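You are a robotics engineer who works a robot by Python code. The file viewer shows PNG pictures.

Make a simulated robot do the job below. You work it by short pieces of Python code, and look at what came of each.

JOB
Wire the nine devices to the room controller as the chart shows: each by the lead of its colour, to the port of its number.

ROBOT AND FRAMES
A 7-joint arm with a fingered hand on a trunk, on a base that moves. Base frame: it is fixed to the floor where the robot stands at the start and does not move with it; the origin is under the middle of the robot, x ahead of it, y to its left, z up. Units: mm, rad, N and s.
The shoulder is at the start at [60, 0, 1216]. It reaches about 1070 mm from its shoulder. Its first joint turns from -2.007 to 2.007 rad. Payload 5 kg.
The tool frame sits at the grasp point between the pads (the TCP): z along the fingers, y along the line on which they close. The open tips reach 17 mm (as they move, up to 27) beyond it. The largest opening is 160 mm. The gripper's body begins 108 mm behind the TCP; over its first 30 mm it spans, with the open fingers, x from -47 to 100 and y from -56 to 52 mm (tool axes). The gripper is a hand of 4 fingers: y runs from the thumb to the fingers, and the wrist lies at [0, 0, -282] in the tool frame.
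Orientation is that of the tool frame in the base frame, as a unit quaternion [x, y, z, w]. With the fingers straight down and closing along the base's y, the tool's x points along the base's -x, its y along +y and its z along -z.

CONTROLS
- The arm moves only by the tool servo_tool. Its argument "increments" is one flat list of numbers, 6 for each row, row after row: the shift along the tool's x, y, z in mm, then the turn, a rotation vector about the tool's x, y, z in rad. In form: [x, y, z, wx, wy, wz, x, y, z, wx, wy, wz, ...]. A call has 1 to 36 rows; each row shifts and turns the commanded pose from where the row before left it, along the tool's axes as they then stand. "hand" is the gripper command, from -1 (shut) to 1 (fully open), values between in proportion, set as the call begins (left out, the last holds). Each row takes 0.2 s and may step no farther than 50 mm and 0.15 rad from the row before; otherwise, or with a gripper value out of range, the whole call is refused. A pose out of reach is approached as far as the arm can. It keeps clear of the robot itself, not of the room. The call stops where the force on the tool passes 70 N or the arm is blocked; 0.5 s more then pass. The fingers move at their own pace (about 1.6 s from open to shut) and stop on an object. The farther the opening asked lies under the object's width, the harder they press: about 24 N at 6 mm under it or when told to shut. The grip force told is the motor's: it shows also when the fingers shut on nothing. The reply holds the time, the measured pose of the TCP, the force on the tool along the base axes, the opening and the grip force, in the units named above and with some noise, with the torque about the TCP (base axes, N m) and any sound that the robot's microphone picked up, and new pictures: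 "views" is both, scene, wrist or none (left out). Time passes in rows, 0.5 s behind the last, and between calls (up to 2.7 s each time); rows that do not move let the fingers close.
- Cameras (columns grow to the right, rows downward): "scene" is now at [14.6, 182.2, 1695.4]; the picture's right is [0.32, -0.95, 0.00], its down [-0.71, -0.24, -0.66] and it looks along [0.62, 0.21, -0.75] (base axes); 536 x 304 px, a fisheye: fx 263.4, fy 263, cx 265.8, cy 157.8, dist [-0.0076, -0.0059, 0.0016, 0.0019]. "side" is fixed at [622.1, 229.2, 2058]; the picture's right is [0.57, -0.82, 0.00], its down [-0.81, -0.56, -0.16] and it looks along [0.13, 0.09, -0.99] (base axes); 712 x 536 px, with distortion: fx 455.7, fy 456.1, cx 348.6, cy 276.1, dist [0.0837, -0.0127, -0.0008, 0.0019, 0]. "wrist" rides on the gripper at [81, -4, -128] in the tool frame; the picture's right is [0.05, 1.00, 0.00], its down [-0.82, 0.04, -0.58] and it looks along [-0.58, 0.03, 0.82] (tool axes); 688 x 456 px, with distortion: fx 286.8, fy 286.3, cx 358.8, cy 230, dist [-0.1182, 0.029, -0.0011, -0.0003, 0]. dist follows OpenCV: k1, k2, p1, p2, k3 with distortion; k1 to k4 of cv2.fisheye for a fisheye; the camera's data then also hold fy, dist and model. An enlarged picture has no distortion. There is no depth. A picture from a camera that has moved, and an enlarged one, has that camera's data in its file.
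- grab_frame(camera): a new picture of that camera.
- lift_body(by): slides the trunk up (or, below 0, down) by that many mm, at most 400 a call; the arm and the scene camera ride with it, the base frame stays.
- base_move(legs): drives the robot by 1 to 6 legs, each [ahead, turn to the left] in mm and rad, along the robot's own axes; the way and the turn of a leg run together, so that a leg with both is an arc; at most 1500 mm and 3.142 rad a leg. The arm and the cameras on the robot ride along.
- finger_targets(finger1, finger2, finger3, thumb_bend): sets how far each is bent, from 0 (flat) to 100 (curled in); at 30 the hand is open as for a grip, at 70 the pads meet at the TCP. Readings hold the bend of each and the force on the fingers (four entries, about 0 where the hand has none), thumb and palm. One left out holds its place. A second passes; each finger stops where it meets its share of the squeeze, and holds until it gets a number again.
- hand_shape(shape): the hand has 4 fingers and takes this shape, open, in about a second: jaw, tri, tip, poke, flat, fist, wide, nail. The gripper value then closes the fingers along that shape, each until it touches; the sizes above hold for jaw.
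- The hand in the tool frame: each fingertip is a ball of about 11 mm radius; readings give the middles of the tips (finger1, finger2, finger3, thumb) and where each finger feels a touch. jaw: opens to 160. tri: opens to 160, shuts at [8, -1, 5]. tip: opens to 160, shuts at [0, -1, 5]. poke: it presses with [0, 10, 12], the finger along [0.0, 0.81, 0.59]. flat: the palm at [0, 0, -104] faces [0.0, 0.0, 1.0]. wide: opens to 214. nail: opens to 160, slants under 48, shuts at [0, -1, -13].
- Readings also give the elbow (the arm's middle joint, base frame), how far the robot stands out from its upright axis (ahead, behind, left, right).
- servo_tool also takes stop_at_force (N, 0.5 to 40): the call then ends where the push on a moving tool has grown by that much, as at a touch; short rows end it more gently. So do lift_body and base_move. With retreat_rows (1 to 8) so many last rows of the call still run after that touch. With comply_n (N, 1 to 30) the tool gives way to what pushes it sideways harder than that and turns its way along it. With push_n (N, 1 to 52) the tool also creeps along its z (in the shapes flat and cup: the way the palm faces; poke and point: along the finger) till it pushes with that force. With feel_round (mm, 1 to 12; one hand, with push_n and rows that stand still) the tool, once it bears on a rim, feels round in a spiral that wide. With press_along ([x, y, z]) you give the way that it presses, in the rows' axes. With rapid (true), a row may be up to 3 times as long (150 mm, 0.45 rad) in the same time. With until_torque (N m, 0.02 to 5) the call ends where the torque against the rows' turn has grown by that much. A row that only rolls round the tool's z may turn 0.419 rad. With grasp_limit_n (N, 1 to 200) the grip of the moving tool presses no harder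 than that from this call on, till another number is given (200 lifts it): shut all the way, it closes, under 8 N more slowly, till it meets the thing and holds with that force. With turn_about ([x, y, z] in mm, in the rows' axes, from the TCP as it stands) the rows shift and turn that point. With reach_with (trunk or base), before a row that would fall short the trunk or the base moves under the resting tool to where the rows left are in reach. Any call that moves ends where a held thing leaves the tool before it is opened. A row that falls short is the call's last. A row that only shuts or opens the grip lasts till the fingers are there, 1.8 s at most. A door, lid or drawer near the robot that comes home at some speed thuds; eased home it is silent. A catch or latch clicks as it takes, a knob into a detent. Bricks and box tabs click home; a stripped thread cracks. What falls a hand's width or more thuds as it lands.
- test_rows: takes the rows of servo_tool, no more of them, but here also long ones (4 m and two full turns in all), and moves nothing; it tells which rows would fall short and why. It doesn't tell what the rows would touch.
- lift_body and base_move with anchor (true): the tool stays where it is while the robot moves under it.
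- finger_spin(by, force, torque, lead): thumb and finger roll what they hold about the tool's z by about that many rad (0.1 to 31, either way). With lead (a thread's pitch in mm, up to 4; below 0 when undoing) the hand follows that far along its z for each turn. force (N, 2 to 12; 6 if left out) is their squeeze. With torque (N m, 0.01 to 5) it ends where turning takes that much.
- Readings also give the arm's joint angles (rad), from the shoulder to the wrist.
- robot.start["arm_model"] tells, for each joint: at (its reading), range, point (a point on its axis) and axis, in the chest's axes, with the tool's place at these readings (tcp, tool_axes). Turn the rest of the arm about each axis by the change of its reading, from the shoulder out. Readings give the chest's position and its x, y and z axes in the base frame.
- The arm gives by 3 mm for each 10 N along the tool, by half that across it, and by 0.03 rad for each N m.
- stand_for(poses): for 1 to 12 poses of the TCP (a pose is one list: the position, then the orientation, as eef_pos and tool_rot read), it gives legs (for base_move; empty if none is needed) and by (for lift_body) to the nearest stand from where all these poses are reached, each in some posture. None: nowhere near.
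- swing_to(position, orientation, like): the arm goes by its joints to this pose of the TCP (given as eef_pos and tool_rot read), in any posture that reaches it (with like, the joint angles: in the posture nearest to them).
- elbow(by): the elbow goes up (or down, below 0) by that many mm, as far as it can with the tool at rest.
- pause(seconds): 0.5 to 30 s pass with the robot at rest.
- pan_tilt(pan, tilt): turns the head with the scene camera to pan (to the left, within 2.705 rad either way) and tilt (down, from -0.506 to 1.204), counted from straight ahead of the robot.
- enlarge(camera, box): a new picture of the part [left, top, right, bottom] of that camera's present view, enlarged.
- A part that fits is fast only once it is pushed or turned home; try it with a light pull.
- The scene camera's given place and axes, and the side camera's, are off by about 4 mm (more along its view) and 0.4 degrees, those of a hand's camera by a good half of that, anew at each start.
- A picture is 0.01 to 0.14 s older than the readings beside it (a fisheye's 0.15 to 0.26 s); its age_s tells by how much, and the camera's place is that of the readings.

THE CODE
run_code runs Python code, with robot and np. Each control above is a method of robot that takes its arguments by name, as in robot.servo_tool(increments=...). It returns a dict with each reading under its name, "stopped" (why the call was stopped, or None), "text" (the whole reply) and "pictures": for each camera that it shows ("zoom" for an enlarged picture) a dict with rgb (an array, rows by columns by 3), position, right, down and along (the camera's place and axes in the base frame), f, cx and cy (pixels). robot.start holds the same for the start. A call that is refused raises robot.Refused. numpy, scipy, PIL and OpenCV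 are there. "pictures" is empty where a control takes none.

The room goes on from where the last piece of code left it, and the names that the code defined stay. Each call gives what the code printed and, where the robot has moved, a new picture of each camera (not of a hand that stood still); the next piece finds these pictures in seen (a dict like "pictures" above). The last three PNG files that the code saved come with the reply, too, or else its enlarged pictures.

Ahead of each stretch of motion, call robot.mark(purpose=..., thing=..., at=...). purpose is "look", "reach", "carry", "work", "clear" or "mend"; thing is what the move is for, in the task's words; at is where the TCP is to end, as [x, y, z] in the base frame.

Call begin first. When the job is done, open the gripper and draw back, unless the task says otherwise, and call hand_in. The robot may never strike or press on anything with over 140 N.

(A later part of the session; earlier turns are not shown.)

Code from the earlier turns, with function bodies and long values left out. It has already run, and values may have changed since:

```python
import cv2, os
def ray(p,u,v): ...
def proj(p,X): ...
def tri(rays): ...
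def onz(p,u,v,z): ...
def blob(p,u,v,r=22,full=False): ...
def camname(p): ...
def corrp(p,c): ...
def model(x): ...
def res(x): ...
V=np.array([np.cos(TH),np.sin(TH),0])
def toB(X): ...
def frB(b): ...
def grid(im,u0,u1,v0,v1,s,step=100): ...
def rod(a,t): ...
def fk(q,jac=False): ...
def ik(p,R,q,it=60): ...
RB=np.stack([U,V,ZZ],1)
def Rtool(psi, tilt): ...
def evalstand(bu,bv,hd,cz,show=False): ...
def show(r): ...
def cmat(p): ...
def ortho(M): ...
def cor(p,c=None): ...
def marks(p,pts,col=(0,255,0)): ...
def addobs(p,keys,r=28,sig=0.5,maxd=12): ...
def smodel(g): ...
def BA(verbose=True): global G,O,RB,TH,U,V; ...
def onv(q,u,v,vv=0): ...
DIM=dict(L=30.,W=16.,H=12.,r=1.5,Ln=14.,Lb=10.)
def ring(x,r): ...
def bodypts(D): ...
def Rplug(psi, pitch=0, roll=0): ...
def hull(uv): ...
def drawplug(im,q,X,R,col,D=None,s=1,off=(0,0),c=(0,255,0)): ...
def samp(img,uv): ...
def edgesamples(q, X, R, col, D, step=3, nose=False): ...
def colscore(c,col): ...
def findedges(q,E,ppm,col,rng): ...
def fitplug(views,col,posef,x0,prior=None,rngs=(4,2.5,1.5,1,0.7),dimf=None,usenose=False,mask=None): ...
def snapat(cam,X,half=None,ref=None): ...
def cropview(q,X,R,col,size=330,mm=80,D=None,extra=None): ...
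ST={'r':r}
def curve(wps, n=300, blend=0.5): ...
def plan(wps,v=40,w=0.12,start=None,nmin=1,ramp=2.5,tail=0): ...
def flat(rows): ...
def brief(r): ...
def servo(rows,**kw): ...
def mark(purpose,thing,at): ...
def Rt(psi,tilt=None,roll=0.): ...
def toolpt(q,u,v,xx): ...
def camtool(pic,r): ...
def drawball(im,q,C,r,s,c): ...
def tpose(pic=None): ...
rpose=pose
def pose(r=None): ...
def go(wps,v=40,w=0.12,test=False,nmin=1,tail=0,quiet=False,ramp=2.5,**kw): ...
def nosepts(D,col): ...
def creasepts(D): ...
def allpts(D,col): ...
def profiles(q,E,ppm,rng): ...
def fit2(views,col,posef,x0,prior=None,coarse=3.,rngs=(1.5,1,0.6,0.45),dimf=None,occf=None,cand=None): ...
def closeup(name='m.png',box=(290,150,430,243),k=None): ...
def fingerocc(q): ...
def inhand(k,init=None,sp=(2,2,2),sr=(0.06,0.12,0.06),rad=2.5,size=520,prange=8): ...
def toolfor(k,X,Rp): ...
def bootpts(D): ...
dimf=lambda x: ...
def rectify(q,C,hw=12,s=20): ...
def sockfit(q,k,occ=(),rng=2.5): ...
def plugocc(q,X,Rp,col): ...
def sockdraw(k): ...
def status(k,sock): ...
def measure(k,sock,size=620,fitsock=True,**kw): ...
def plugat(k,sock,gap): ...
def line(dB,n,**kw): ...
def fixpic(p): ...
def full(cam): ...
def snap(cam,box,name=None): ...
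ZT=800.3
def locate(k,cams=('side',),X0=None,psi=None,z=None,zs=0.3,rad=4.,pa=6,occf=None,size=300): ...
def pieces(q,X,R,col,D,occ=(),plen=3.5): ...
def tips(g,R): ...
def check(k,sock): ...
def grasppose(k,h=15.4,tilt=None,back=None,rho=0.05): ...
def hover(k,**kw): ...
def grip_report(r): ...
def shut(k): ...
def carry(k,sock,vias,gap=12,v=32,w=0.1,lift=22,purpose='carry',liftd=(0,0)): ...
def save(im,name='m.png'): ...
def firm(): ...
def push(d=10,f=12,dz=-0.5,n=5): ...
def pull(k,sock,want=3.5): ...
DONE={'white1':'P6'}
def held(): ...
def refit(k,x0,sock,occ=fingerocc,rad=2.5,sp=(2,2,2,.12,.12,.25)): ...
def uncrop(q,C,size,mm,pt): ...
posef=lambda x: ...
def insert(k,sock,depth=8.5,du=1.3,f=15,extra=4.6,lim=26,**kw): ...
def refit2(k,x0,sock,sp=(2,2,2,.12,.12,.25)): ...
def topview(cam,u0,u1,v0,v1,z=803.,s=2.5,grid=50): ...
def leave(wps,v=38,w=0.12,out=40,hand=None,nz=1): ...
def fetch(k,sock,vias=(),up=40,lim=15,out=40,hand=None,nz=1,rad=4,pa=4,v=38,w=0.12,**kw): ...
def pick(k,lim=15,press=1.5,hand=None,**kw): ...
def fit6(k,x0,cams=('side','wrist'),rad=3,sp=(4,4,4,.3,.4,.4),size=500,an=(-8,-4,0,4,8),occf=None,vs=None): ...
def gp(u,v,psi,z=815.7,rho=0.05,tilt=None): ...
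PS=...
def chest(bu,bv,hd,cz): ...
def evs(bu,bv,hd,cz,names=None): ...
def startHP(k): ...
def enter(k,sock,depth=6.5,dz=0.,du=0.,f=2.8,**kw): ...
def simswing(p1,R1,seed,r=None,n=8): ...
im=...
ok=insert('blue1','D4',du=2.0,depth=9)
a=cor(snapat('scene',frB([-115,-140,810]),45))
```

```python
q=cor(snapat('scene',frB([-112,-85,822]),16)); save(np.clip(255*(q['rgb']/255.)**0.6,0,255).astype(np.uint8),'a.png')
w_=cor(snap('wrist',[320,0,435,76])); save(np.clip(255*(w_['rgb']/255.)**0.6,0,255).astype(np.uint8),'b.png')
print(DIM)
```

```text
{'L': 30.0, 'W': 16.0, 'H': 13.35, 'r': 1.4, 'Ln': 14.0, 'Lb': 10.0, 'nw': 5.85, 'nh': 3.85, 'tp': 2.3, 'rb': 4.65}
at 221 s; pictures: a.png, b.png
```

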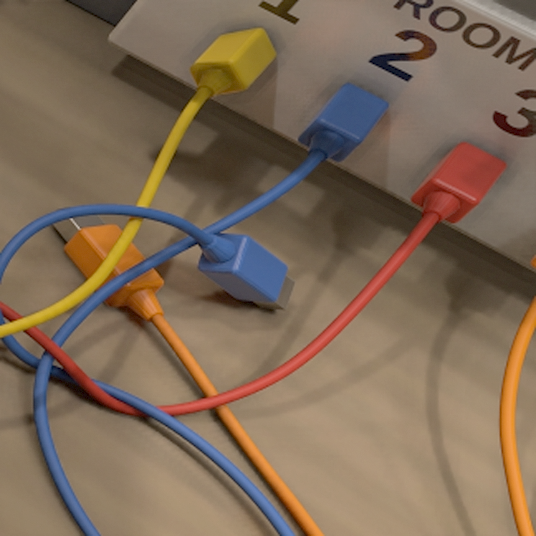

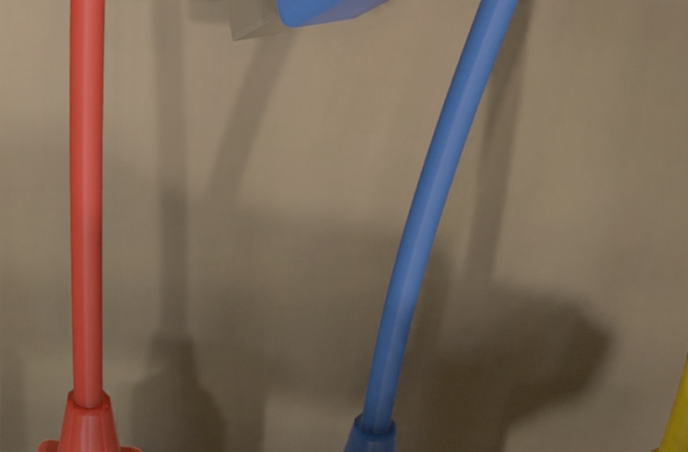

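```python
qs=cor(snapat('scene',frB([-112,-85,822]),16))
big=cv2.resize(np.clip(255*(qs['rgb'][200:340,170:310]/255.)**0.6,0,255).astype(np.uint8),None,fx=6,fy=6,interpolation=cv2.INTER_CUBIC)
for i in range(0,140,10):
    cv2.putText(big,str(170+i),(i*6,10),0,0.35,(0,255,255),1); cv2.putText(big,str(200+i),(0,i*6+4),0,0.35,(0,255,255),1)
save(big,'a.png')
```

```text
at 221 s; pictures: a.png
```

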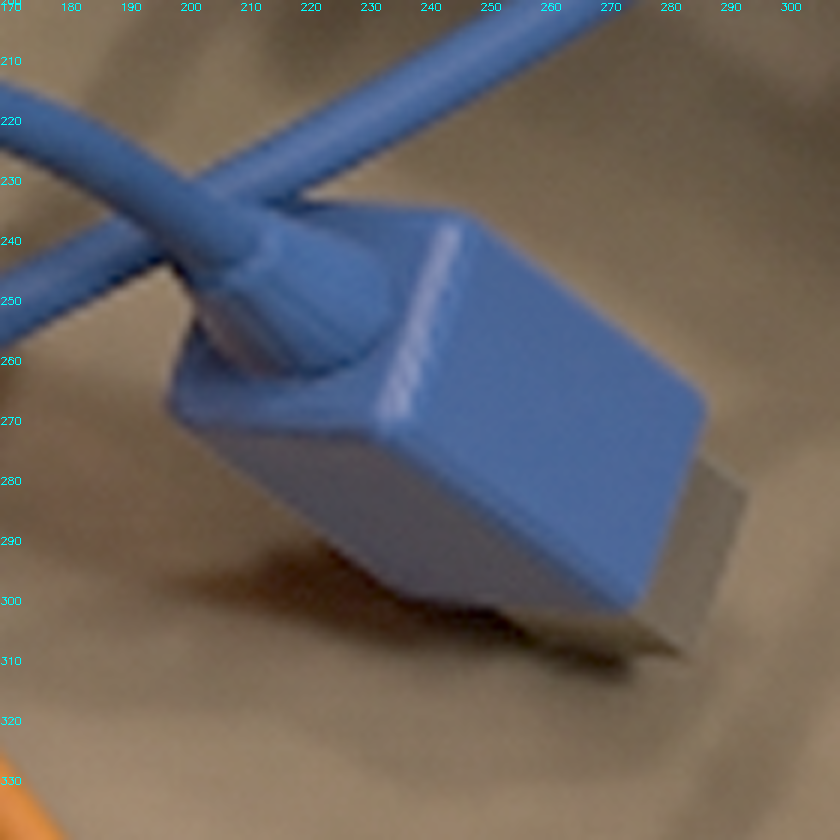

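```python
px=lambda x,y:np.array([170+x/6-0.5,200+y/6-0.5])
# plug frame: x nose, y left, z up(top = lit big face); near side face is the right side (y=-8)
obs=[([-15,8,6.67],px(462,210)),([-15,-8,6.67],px(385,432)),([-15,-8,-6.67],px(163,415)),([15,8,6.67],px(712,402)),([15,-8,6.67],px(636,615)),([15,-8,-6.67],px(408,600)),([26.5,5.85,3.85],px(748,492)),([26.5,-5.85,3.85],px(688,658))]
for swap in (False,True):
    Pm=np.array([o[0] for o in obs]); 
    if swap: Pm=Pm*[1,6.67/8,8/6.67]; Pm[-2:,1:]=np.array([[3.85,5.85],[-3.85,5.85]])
    uv=np.array([o[1] for o in obs])
    def rs(x):
        X=frB(x[:3]); R=Rplug(*x[3:]); low=(X+np.array([[26.5,a*abs(Pm[-1,1]),-abs(Pm[-1,2])] for a in(1,-1)])@R.T)[:,2].min()-ZT
        return np.r_[(proj(qs,X+Pm@R.T)-uv).ravel(),low*2]
    from scipy.optimize import least_squares as LS
    s=LS(rs,[-112,-85,820,-1.2,-0.8,0]); print(swap,s.x[:3].round(1),np.degrees(s.x[3:]).round(1),round(np.sqrt((s.fun**2).mean()),2))
    if not swap: XB=s.x
X,Rp=frB(XB[:3]),Rplug(*XB[3:])
im=w_['rgb'].copy(); drawplug(im,w_,X,Rp,'blue',None,1,np.zeros(2),(0,255,0))
save(np.clip(255*(im/255.)**0.6,0,255).astype(np.uint8),'b.png'); save(cropview(qs,X,Rp,'blue',size=500,mm=60),'a.png')
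print(RB.T@Rp)
```

```text
False [-114.3  -87.4  820.2] [-43.9 -33.3  37.7] 1.39
True [-114.8  -89.3  820.5] [-42.6 -33.5  35.7] 3.87
[[ 0.58 -0.34  0.74]
 [ 0.6   0.79 -0.11]
 [-0.55  0.51  0.66]]
at 221 s; pictures: b.png, a.png
```

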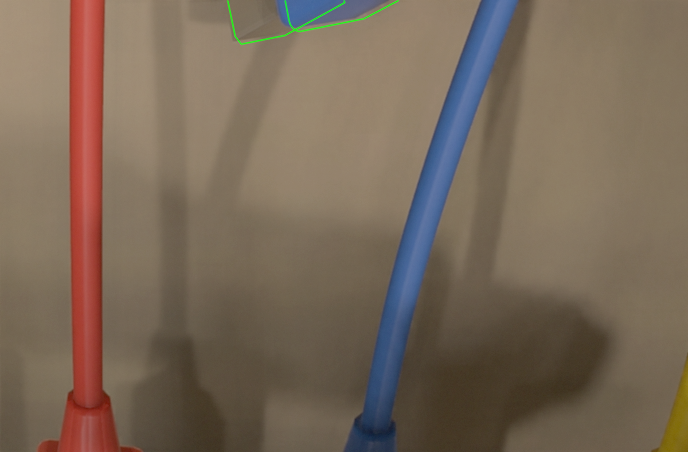

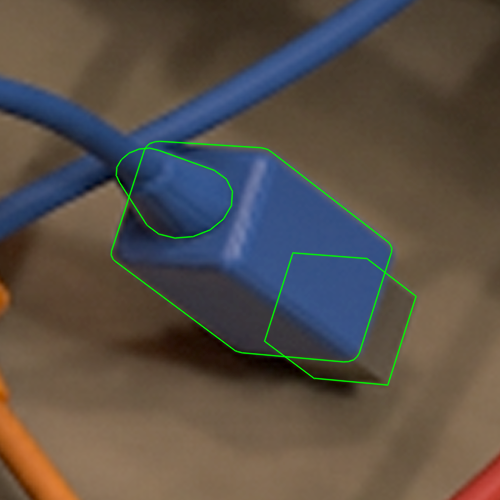

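```python
Rh=Rt(0,np.radians(-6),0.)
p,R0=rpose(); a=p-R0[:,2]*45+[0,0,5]
H0=frB([-78,-203,ZT+19.5]); H1=frB([-92,-262,ZT+19.5]); H2=frB([-92,-422,ZT+19.5])
wps=[(a,R0),(frB([-88,-160,935]),Rt(0,np.radians(12),0)),(H0+[0,0,45],Rh),(H0+[0,0,5],Rh)]
go(wps+[(H0,Rh),(H1,Rh),(H2,Rh)],v=45,test='only'); print(tips(H0,Rh),tips(H2,Rh))
PS['H0']=(H0,Rh); PS['H2']=(H2,Rh); evs(7,-782,0.58,918,['H0','H2'])
```

```text
15 every row is in reach
fingertips at the last pose, as now bent (base frame): [[515.0, 357.0, 837.0], [613.0, 289.0, 816.0], [560.0, 397.0, 830.0], [628.0, 272.0, 817.0]]
{'f1': array([-202.5 , -231.27,  837.85]), 'f3': array([-202.5 , -171.6 ,  831.58]), 'cam': array([ -78.  , -291.16,  937.66])} {'f1': array([-216.5 , -450.27,  837.85]), 'f3': array([-216.5 , -390.6 ,  831.58]), 'cam': array([ -92.  , -510.16,  937.66])}
H0       [ 0.79  0.45  0.39  1.64 -0.56  1.4  -1.74] 0.0
H2       [ 0.93 -0.09  0.52  2.3  -0.26  1.2  -1.78] 0.0
at 221 s; pictures: scene, wrist, side
```

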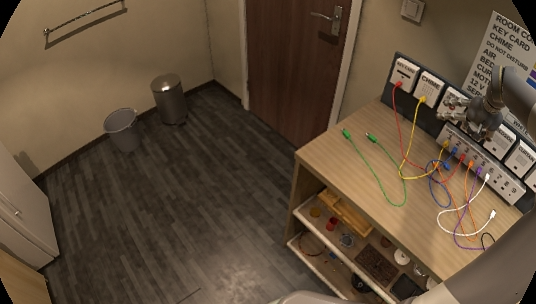

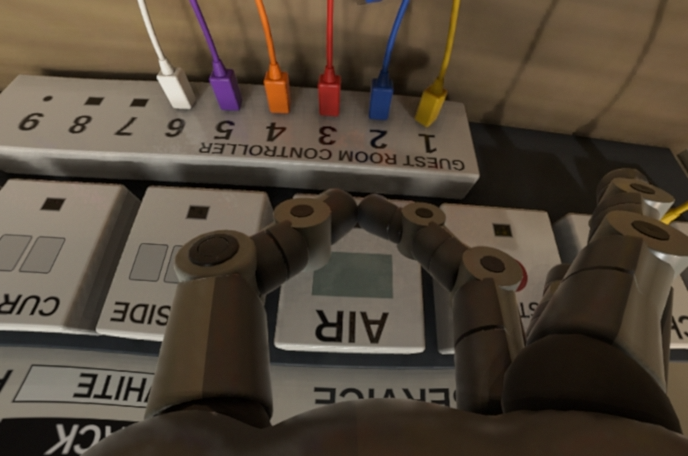

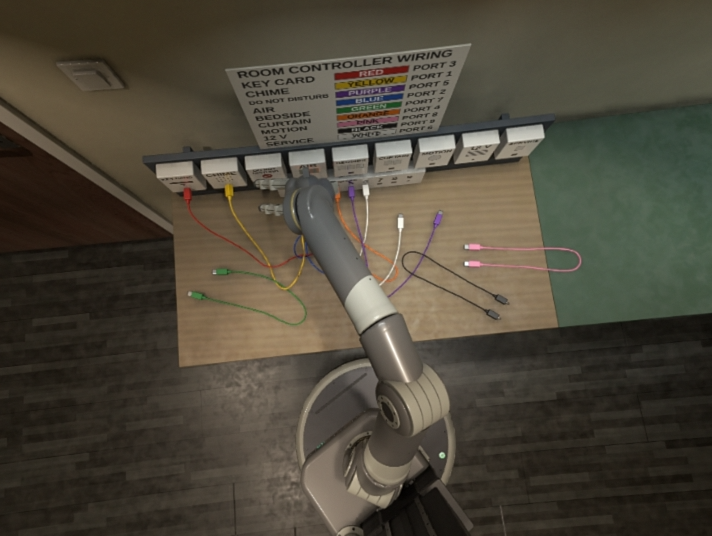

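```python
Rh=Rt(np.radians(45),np.radians(-4),0.)
H0=frB([-76,-203,ZT+19.5]); H1=frB([-88,-262,ZT+19.5]); H2=frB([-90,-412,ZT+19.5])
wps=[(a,R0),(frB([-88,-160,935]),Rt(np.radians(25),np.radians(12),0)),(H0+[0,0,45],Rh),(H0+[0,0,5],Rh)]
go(wps+[(H0,Rh),(H1,Rh),(H2,Rh)],v=45,test='only'); print(tips(H0,Rh),tips(H2,Rh))
if 'every row is in reach' in ST['test']['text']:
    mark('mend','blue lead, draw it free by its loop',H2)
    r=go(wps,v=32,w=0.11,tail=1,hand=-0.92,grasp_limit_n=200)
    c=full('wrist'); save(np.clip(255*(c['rgb']/255.)**0.75,0,255).astype(np.uint8),'c.png'); print(r['fingertips'])
    save(topview('scene',-300,100,-440,0,s=2),'b.png')
```

```text
17 every row is in reach
fingertips at the last pose, as now bent (base frame): [[502.0, 267.0, 835.0], [619.0, 289.0, 816.0], [506.0, 327.0, 831.0], [641.0, 287.0, 817.0]]
{'f1': array([-143.61, -311.46,  836.86]), 'f3': array([-185.94, -269.13,  832.67]), 'cam': array([ -10.79, -268.21,  934.51])} {'f1': array([-157.61, -520.46,  836.86]), 'f3': array([-199.94, -478.13,  832.67]), 'cam': array([ -24.79, -477.21,  934.51])}
t=223.9 tcpB=[ -76.36 -200.92  822.5 ] F_B=[ 0.33  0.38 -0.4 ] w=6.6 gf=0.1 ff=[0.0, 0.0, 0.1, 0.0, 0.0, 0.1] q=[ 1.16  0.58  1.    1.69 -0.97  1.45 -2.24] stop=None
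   > joints allow a turn about the tool's z of: [5.585, -0.873]
   err [-0.45  2.3  -2.16] [3.6  1.38 5.38] rows 15 eef-cam [ 0.1  -0.22 -0.14]
[[30.2, 125.6, -14.9], [0.0, 13.7, 6.6], [-30.5, 125.1, -14.9], [0.3, -17.2, 3.7]]
at 224 s; pictures: scene, wrist, side, c.png, b.png
```

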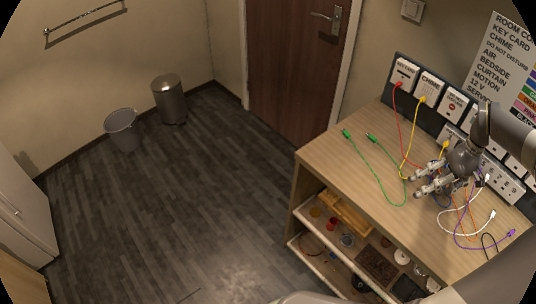

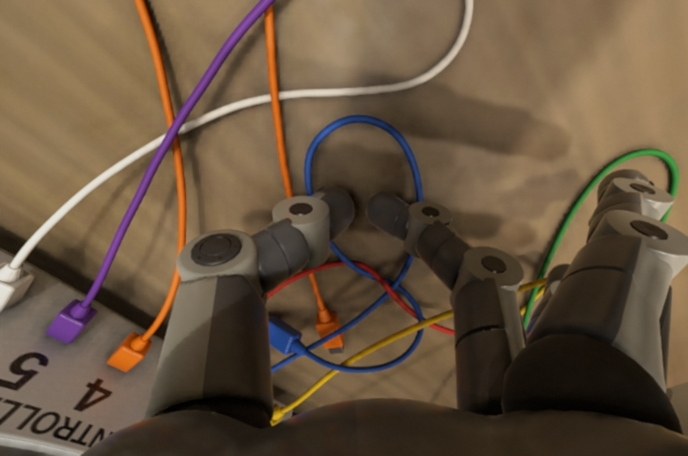

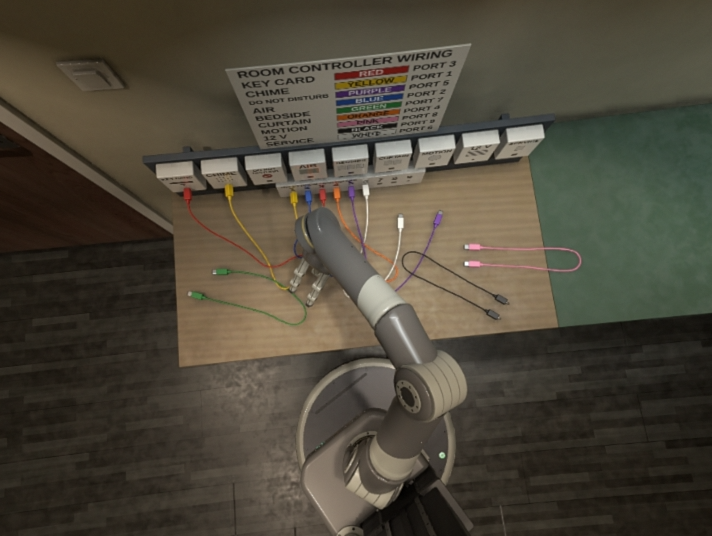

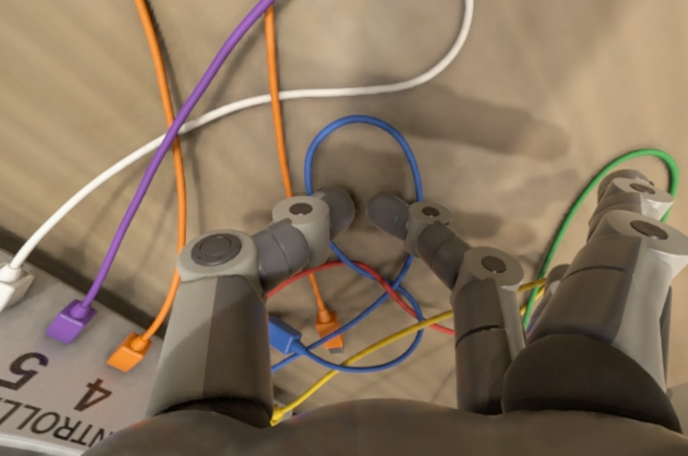

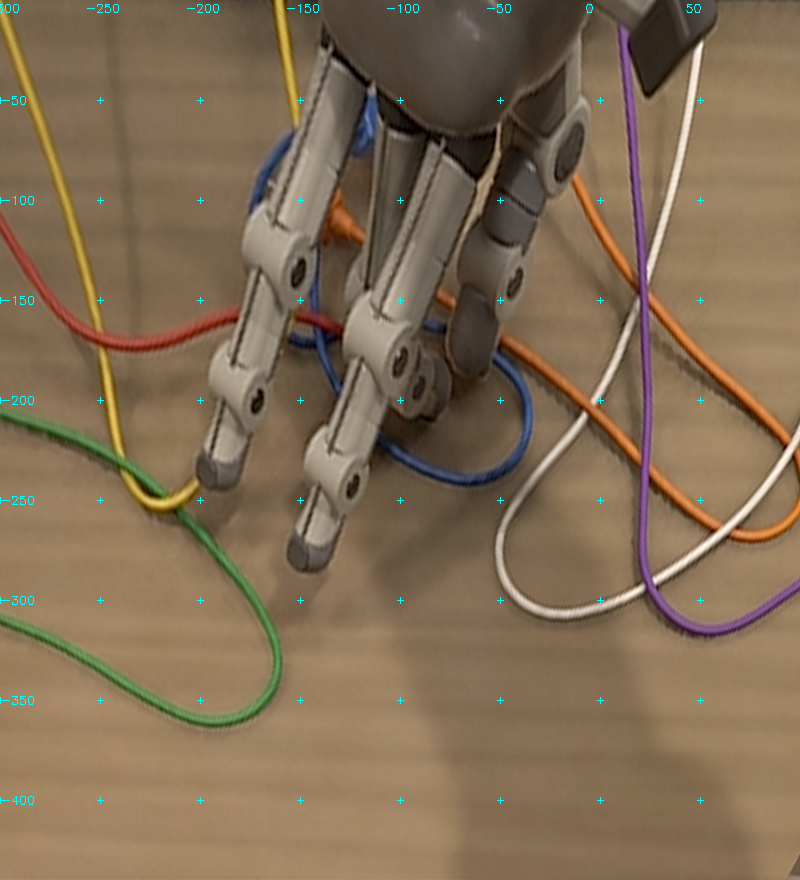

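```python
p,R=tpose(); zz=toB(p)[2]-0.3
rows=plan([(frB([-88,-262,zz]),R),(frB([-90,-408,zz]),R)],v=9,w=0.1,ramp=1.5); print(len(rows))
r=servo(rows,push_n=1.5,stop_at_force=4); brief(r)
save(topview('side',-300,100,-440,0,s=2),'a.png'); save(topview('scene',-300,100,-440,0,s=2),'b.png')
```

```text
25
t=226.9 tcpB=[ -84.64 -252.54  820.6 ] F_B=[1.8  1.61 1.8 ] w=7.1 gf=0.1 ff=[0.0, 0.0, 0.0, 0.0, 0.0, 0.0] q=[ 1.25  0.47  1.08  1.87 -0.87  1.36 -2.19] stop=stopped in row 8: the force on the tool changed by as much as was asked; the commanded pose now lies on the row's line, as far along as the tool got
   > joints allow a turn about the tool's z of: [5.411, -0.873]
   > stopped in row 8: the force on the tool changed by as much as was asked; the commanded pose now lies on the row's line, as far along as the tool got
at 227 s; pictures: scene, wrist, side, a.png, b.png
```

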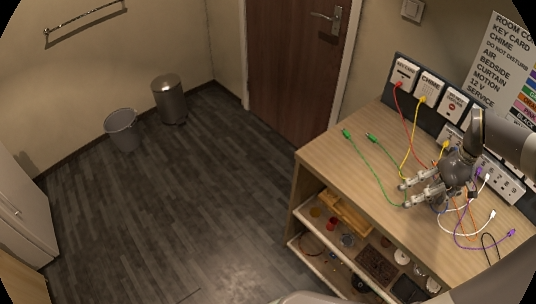

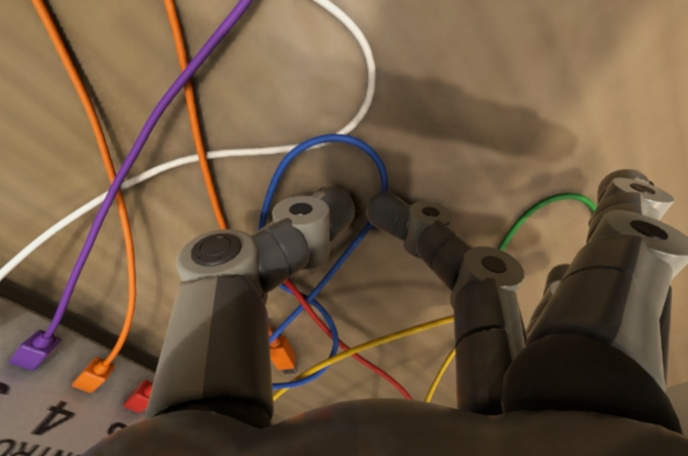

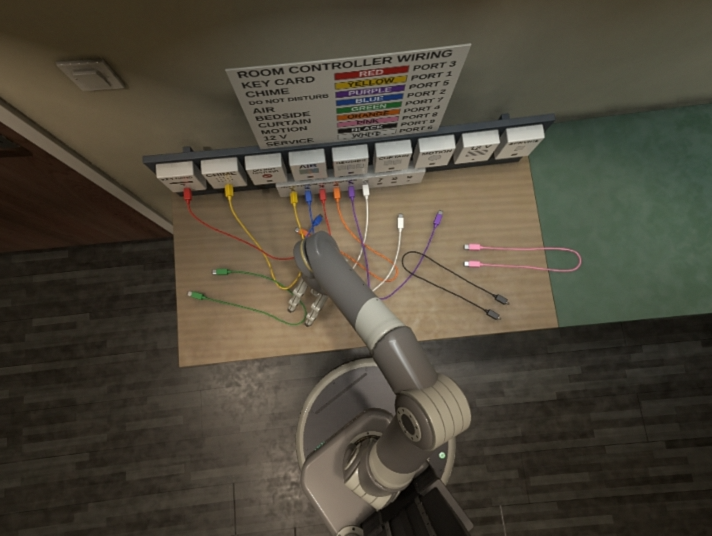

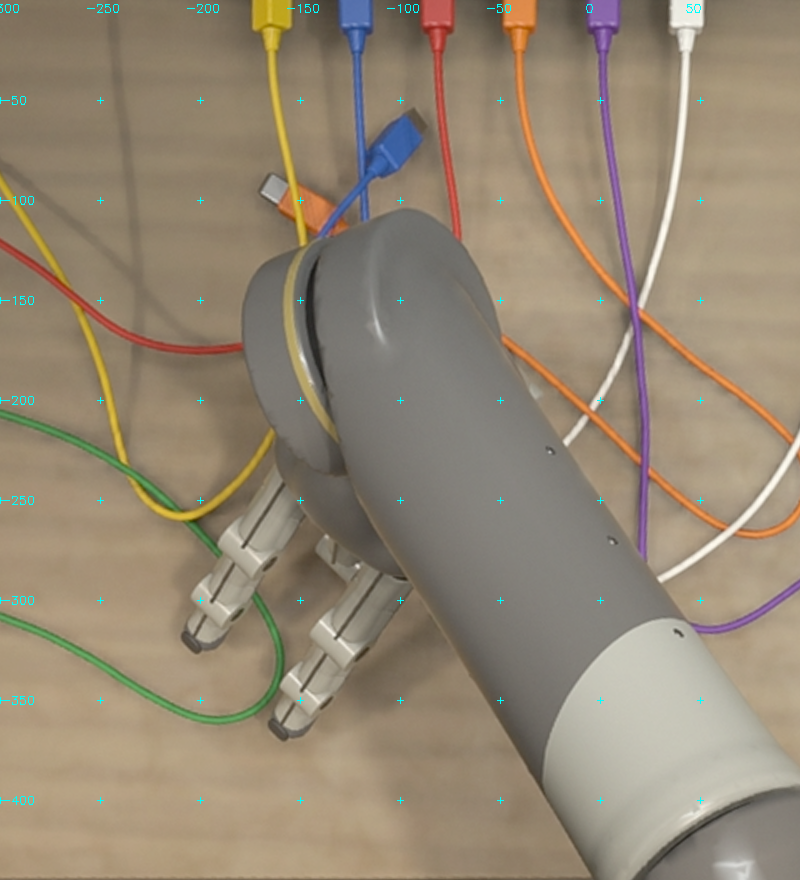

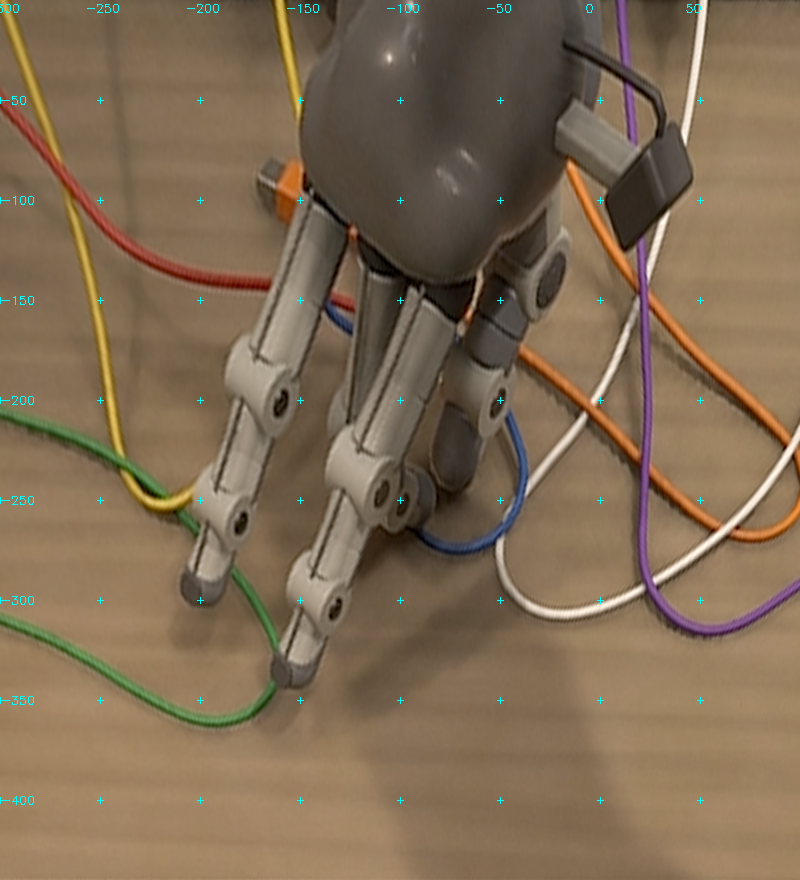

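```python
p,R=tpose(); zz=toB(p)[2]
rows=plan([(frB([-90,-345,zz]),R)],v=9,w=0.1,ramp=1.0); print(len(rows))
r=servo(rows,push_n=1.2,stop_at_force=6); brief(r)
save(topview('side',-300,100,-440,0,s=2),'a.png'); save(topview('scene',-300,100,-440,0,s=2),'b.png')
```

```text
12
t=229.3 tcpB=[ -87.23 -291.49  821.7 ] F_B=[0.09 1.78 0.3 ] w=7.0 gf=0.0 ff=[0.0, 0.0, 0.0, 0.1, 0.0, 0.1] q=[ 1.36  0.36  1.16  1.99 -0.77  1.28 -2.19] stop=stopped in row 7: the force on the tool changed by as much as was asked; the commanded pose now lies on the row's line, as far along as the tool got
   > joints allow a turn about the tool's z of: [5.411, -1.047]
   > stopped in row 7: the force on the tool changed by as much as was asked; the commanded pose now lies on the row's line, as far along as the tool got
at 229 s; pictures: scene, wrist, side, a.png, b.png
```

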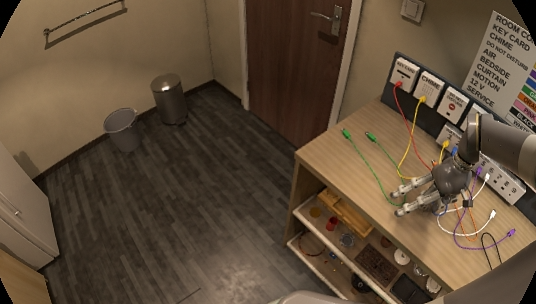

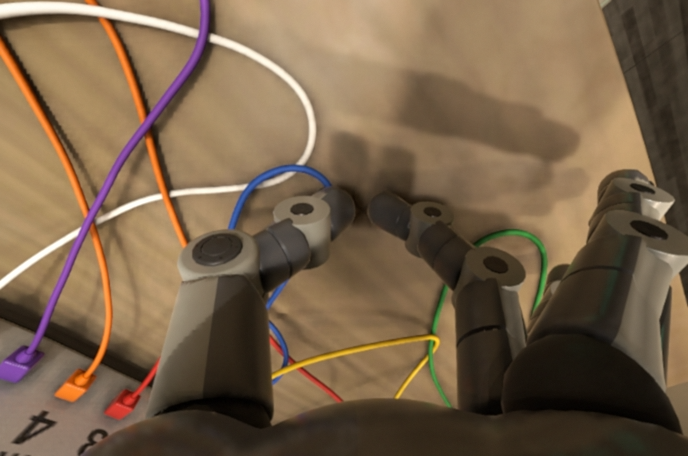

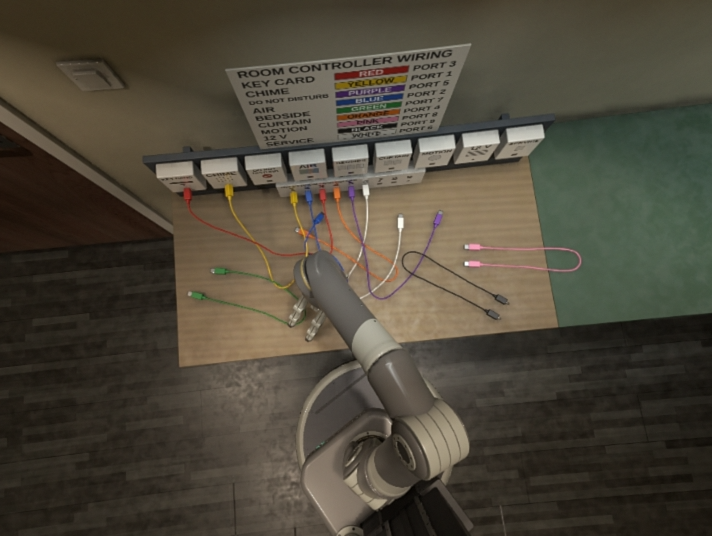

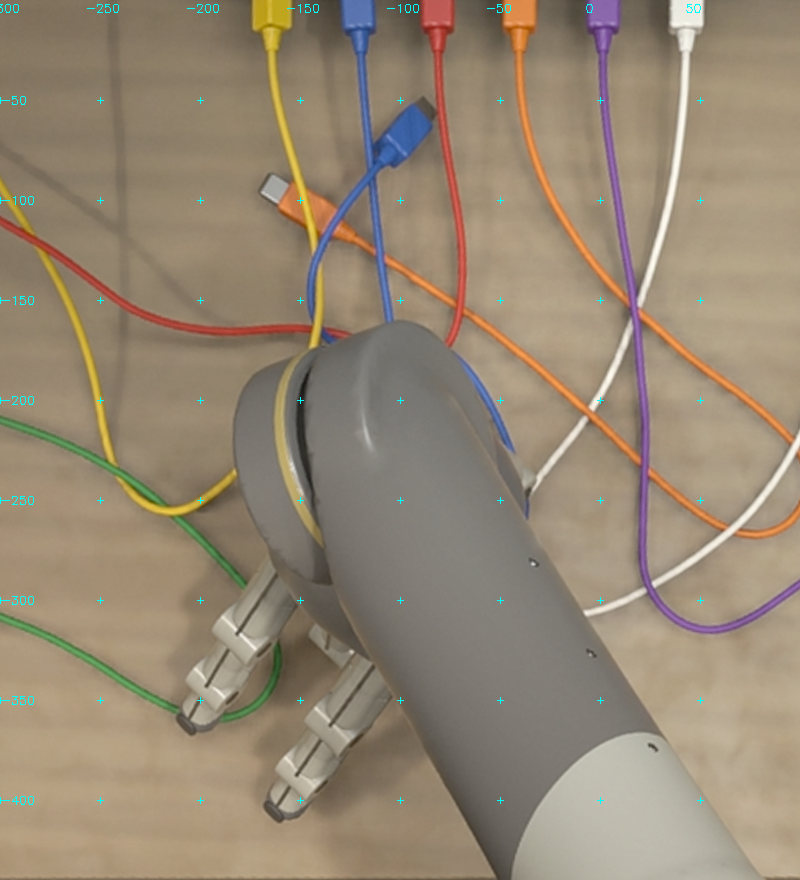

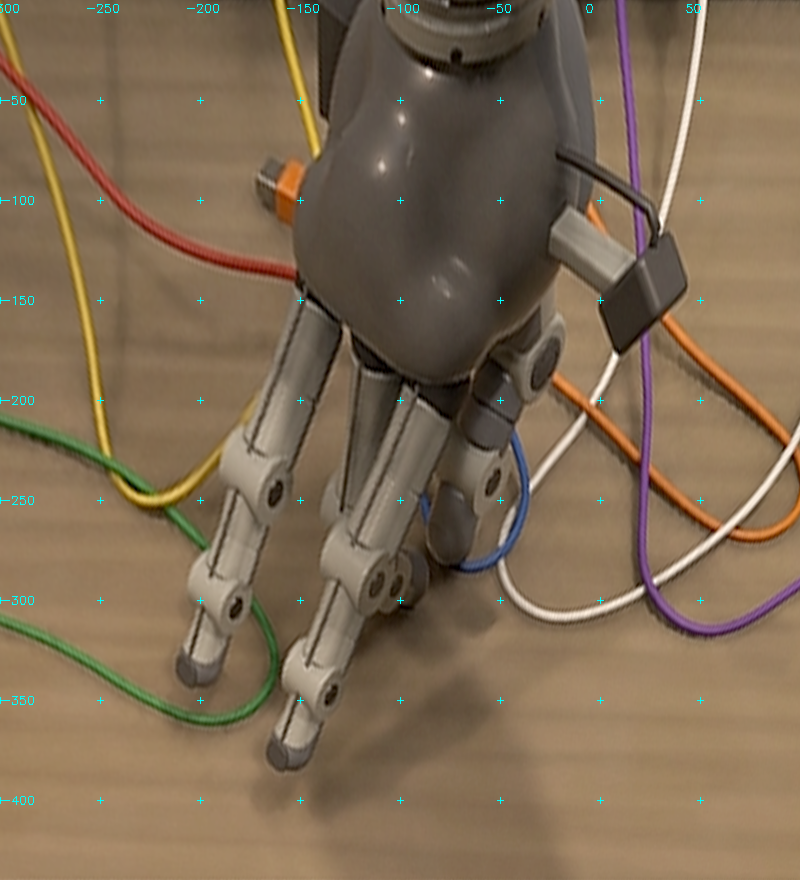

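```python
p,R=tpose()
tgt=(frB([-120,-170,915]),Rt(np.radians(-15),np.radians(25),0.))
mark('mend','blue lead, fallen plug for AIR',frB([-110,-85,835]))
r=go([(p+[0,0,30]+8*V,R),(frB([-105,-225,895]),Rt(np.radians(15),np.radians(10),0)),tgt],v=30,w=0.11,tail=1,test=True,hand=-0.6)
save(topview('side',-250,0,-300,0,s=3),'a.png'); save(topview('scene',-250,0,-300,0,s=3),'b.png')
```

```text
t=232.6 tcpB=[-118.48 -170.27  915.5 ] F_B=[-0.08  0.07 -0.2 ] w=31.7 gf=0.1 ff=[0.0, 0.0, 0.1, 0.0, 0.1, 0.1] q=[ 1.1   0.2   0.94  1.87 -0.81  0.99 -0.93] stop=None
   > joints allow a turn about the tool's z of: [4.014, -2.269]
   err [ 1.1  -0.37  0.21] [-0.55  3.79 -6.05] rows 15 eef-cam [0.42 0.1  0.29]
at 233 s; pictures: scene, wrist, side, a.png, b.png
```

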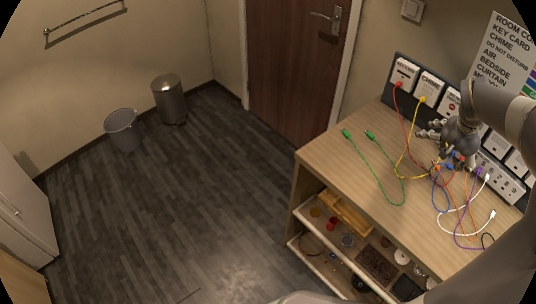

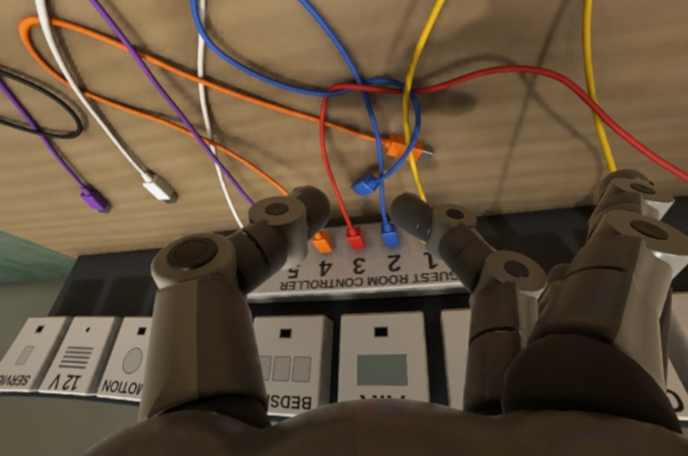

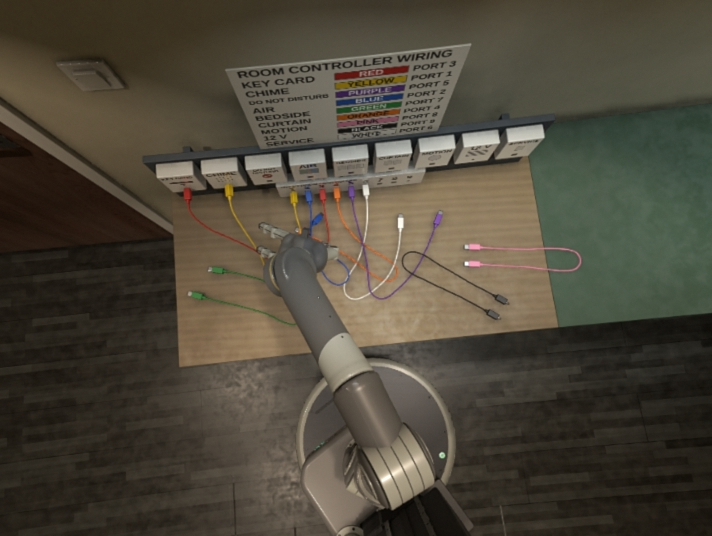

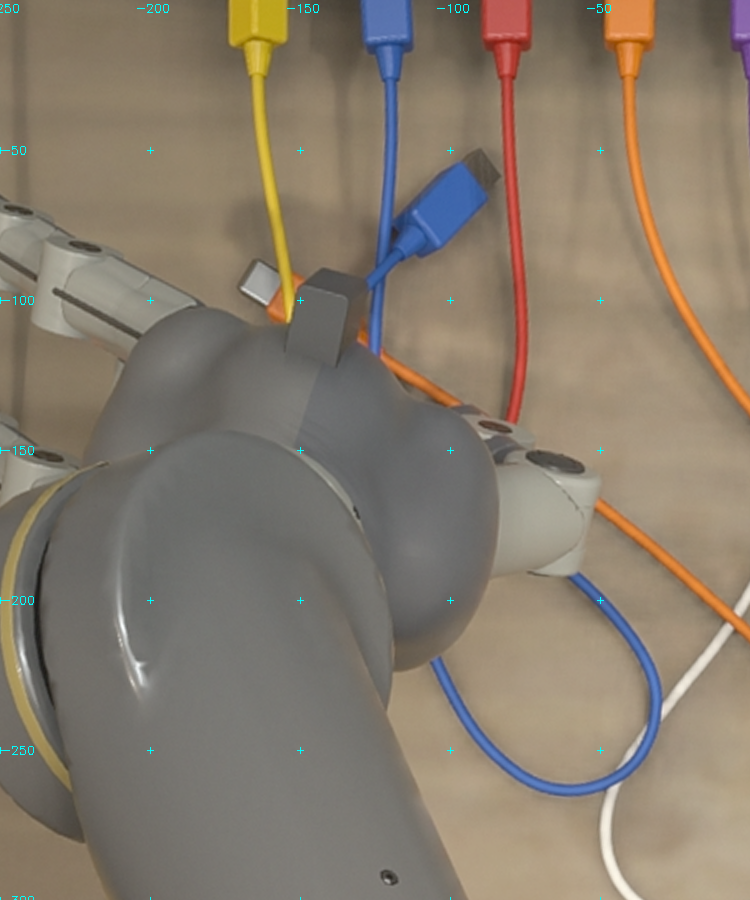

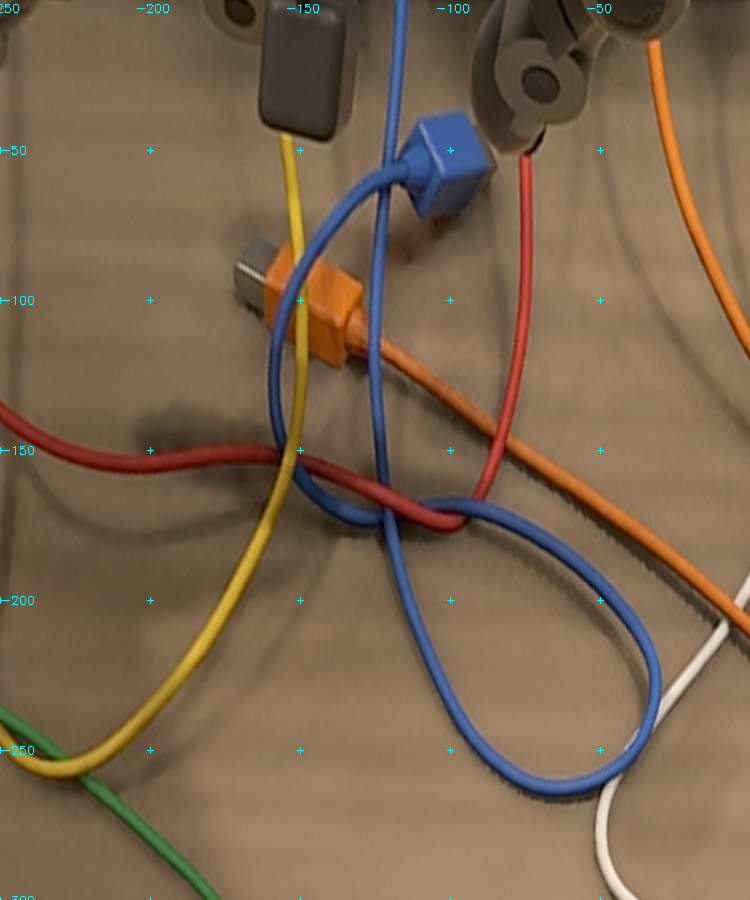

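```python
X0=frB([-103,-77,822])
vs=[cor(snapat(c,X0)) for c in ('side','wrist','scene')]
xx,im=fit6('blue1',[-103,-77,822,np.radians(-42),np.radians(-30),np.radians(35)],vs=vs,rad=5,an=(-12,12)); 
xx,im=fit6('blue1',xx,vs=vs,rad=2,an=(-6,6)); XB=xx; save(im); print(RB.T@Rplug(*xx[3:]))
wv=cor(snap('wrist',[290,60,490,260])); save(np.clip(255*(wv['rgb']/255.)**0.7,0,255).astype(np.uint8),'a.png'); print(wv['rgb'].shape)
sv=cor(snapat('scene',frB([-120,-110,830]),30)); save(np.clip(255*(sv['rgb']/255.)**0.7,0,255).astype(np.uint8),'b.png')
```

```text
blue1 [-102.2  -74.3  817.6] [-36.2 -29.   22.8] ok 0.62 lowest [ 2.8 -0.8]
blue1 [-102.6  -74.5  817.5] [-37.1 -27.3  22.9] ok 0.7 lowest [ 3.  -0.2]
[[ 0.54 -0.63  0.57]
 [ 0.71  0.7   0.1 ]
 [-0.46  0.35  0.82]]
(452, 688, 3)
at 233 s; pictures: m.png, a.png, b.png
```

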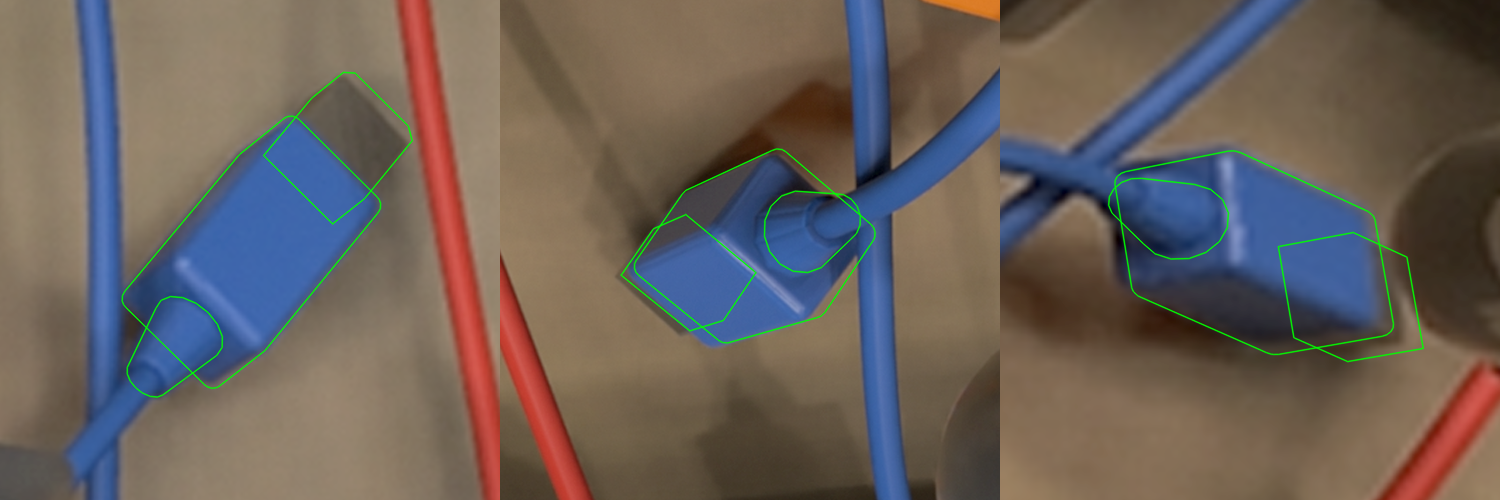

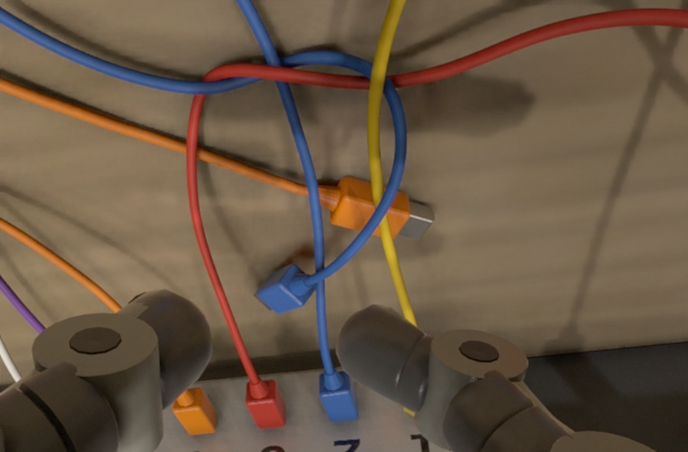

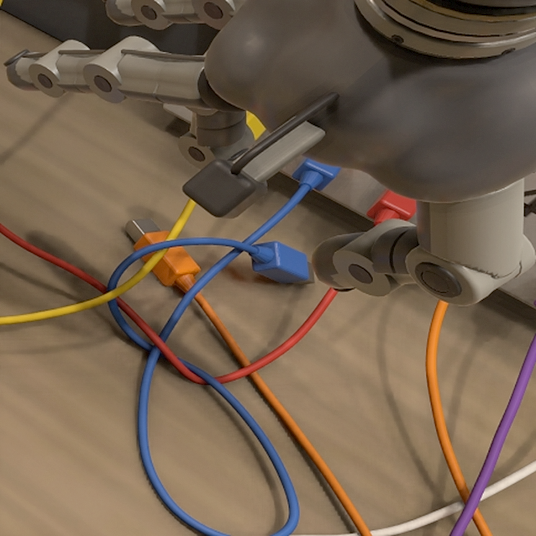

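```python
xx,im=fit6('blue1',[-103,-75,819,np.radians(-38),np.radians(-32),np.radians(25)],vs=vs[:2],rad=3,an=(-8,8)); xx,im=fit6('blue1',xx,vs=vs[:2],rad=1,an=(-3,3)); XB=xx
Xp,Rp=frB(xx[:3]),Rplug(*xx[3:]); qs=vs[2]
g=np.arange(-6,6.1,0.4); off,ok,sd=fit2([qs],'blue',lambda x:(Xp+x[0]*np.array(qs['right'])+x[1]*np.array(qs['down']),Rp),np.zeros(2),cand=np.array([[a,b] for a in g for b in g]),coarse=7)
dS=off[0]*np.array(qs['right'])+off[1]*np.array(qs['down']); print('scene offset',off,ok)
save(np.hstack([im,cropview(qs,Xp+dS,Rp,'blue',size=500,mm=60)]))
sv2=dict(sv); sv2['position']=np.array(sv['position'])-dS
from scipy.interpolate import CubicSpline
def dense(p,n=400):
    p=np.array(p,float); s=np.r_[0,np.cumsum(np.linalg.norm(np.diff(p,axis=0),axis=1))]; return CubicSpline(s,p)(np.linspace(0,s[-1],n))
def tricurve(qa,A,qb,B,zr=(801,880)):
    Bd=dense(B); out=[]
    for a in A:
        d=ray(qa,*a); c=np.array(qa['position']); zs=np.arange(*zr,0.25); X=c+np.outer((zs-c[2])/d[2],d)
        e=np.linalg.norm(proj(qb,X)[:,None]-Bd[None],axis=2).min(1); i=e.argmin(); out.append(np.r_[toB(X[i]),e[i]])
    return np.array(out)
CW={'arch':[(313,279),(335,266),(360,243),(380,215),(394,180),(401,140),(398,105)],'bport':[(330,372),(324,340),(321,300),(320,250),(315,200),(305,150),(288,100)],'yel':[(412,320),(398,280),(386,230),(378,190),(374,140),(376,95),(384,45)],'red':[(240,345),(218,285),(198,220),(191,160),(196,110),(290,75),(400,80),(520,42)]}
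CS={'arch':[(256,250),(235,244),(205,241),(175,244),(145,254),(122,270),(111,292),(116,318),(135,338)],'bport':[(305,187),(285,207),(262,228),(235,255),(205,283),(180,313),(160,343),(147,375)],'yel':[(205,180),(192,203),(175,230),(160,252),(140,276),(115,293),(80,307),(40,317),(0,322)],'red':[(350,268),(333,292),(315,315),(290,342),(260,365),(230,379),(200,379),(175,360),(150,332),(120,302),(90,280),(50,260),(10,230)]}
try:
    C3={k:tricurve(wv,CW[k],sv2,CS[k]) for k in CW}
    for k in C3: print(k); print(C3[k].round(1))
except Exception as e: print(e)
print('boot end',toB(Xp-25*Rp[:,0]))
```

```text
blue1 [-101.4  -73.4  817.1] [-36.7 -27.   23.1] ok 0.7 lowest [ 2.6 -0.5]
blue1 [-101.3  -73.4  817.1] [-36.6 -27.   23.4] ok 0.72 lowest [ 2.5 -0.6]
scene offset [-2.61 -1.06] 0.7915185860006241
tuple index out of range
boot end [-114.62  -91.29  828.4 ]
at 233 s; pictures: m.png
```

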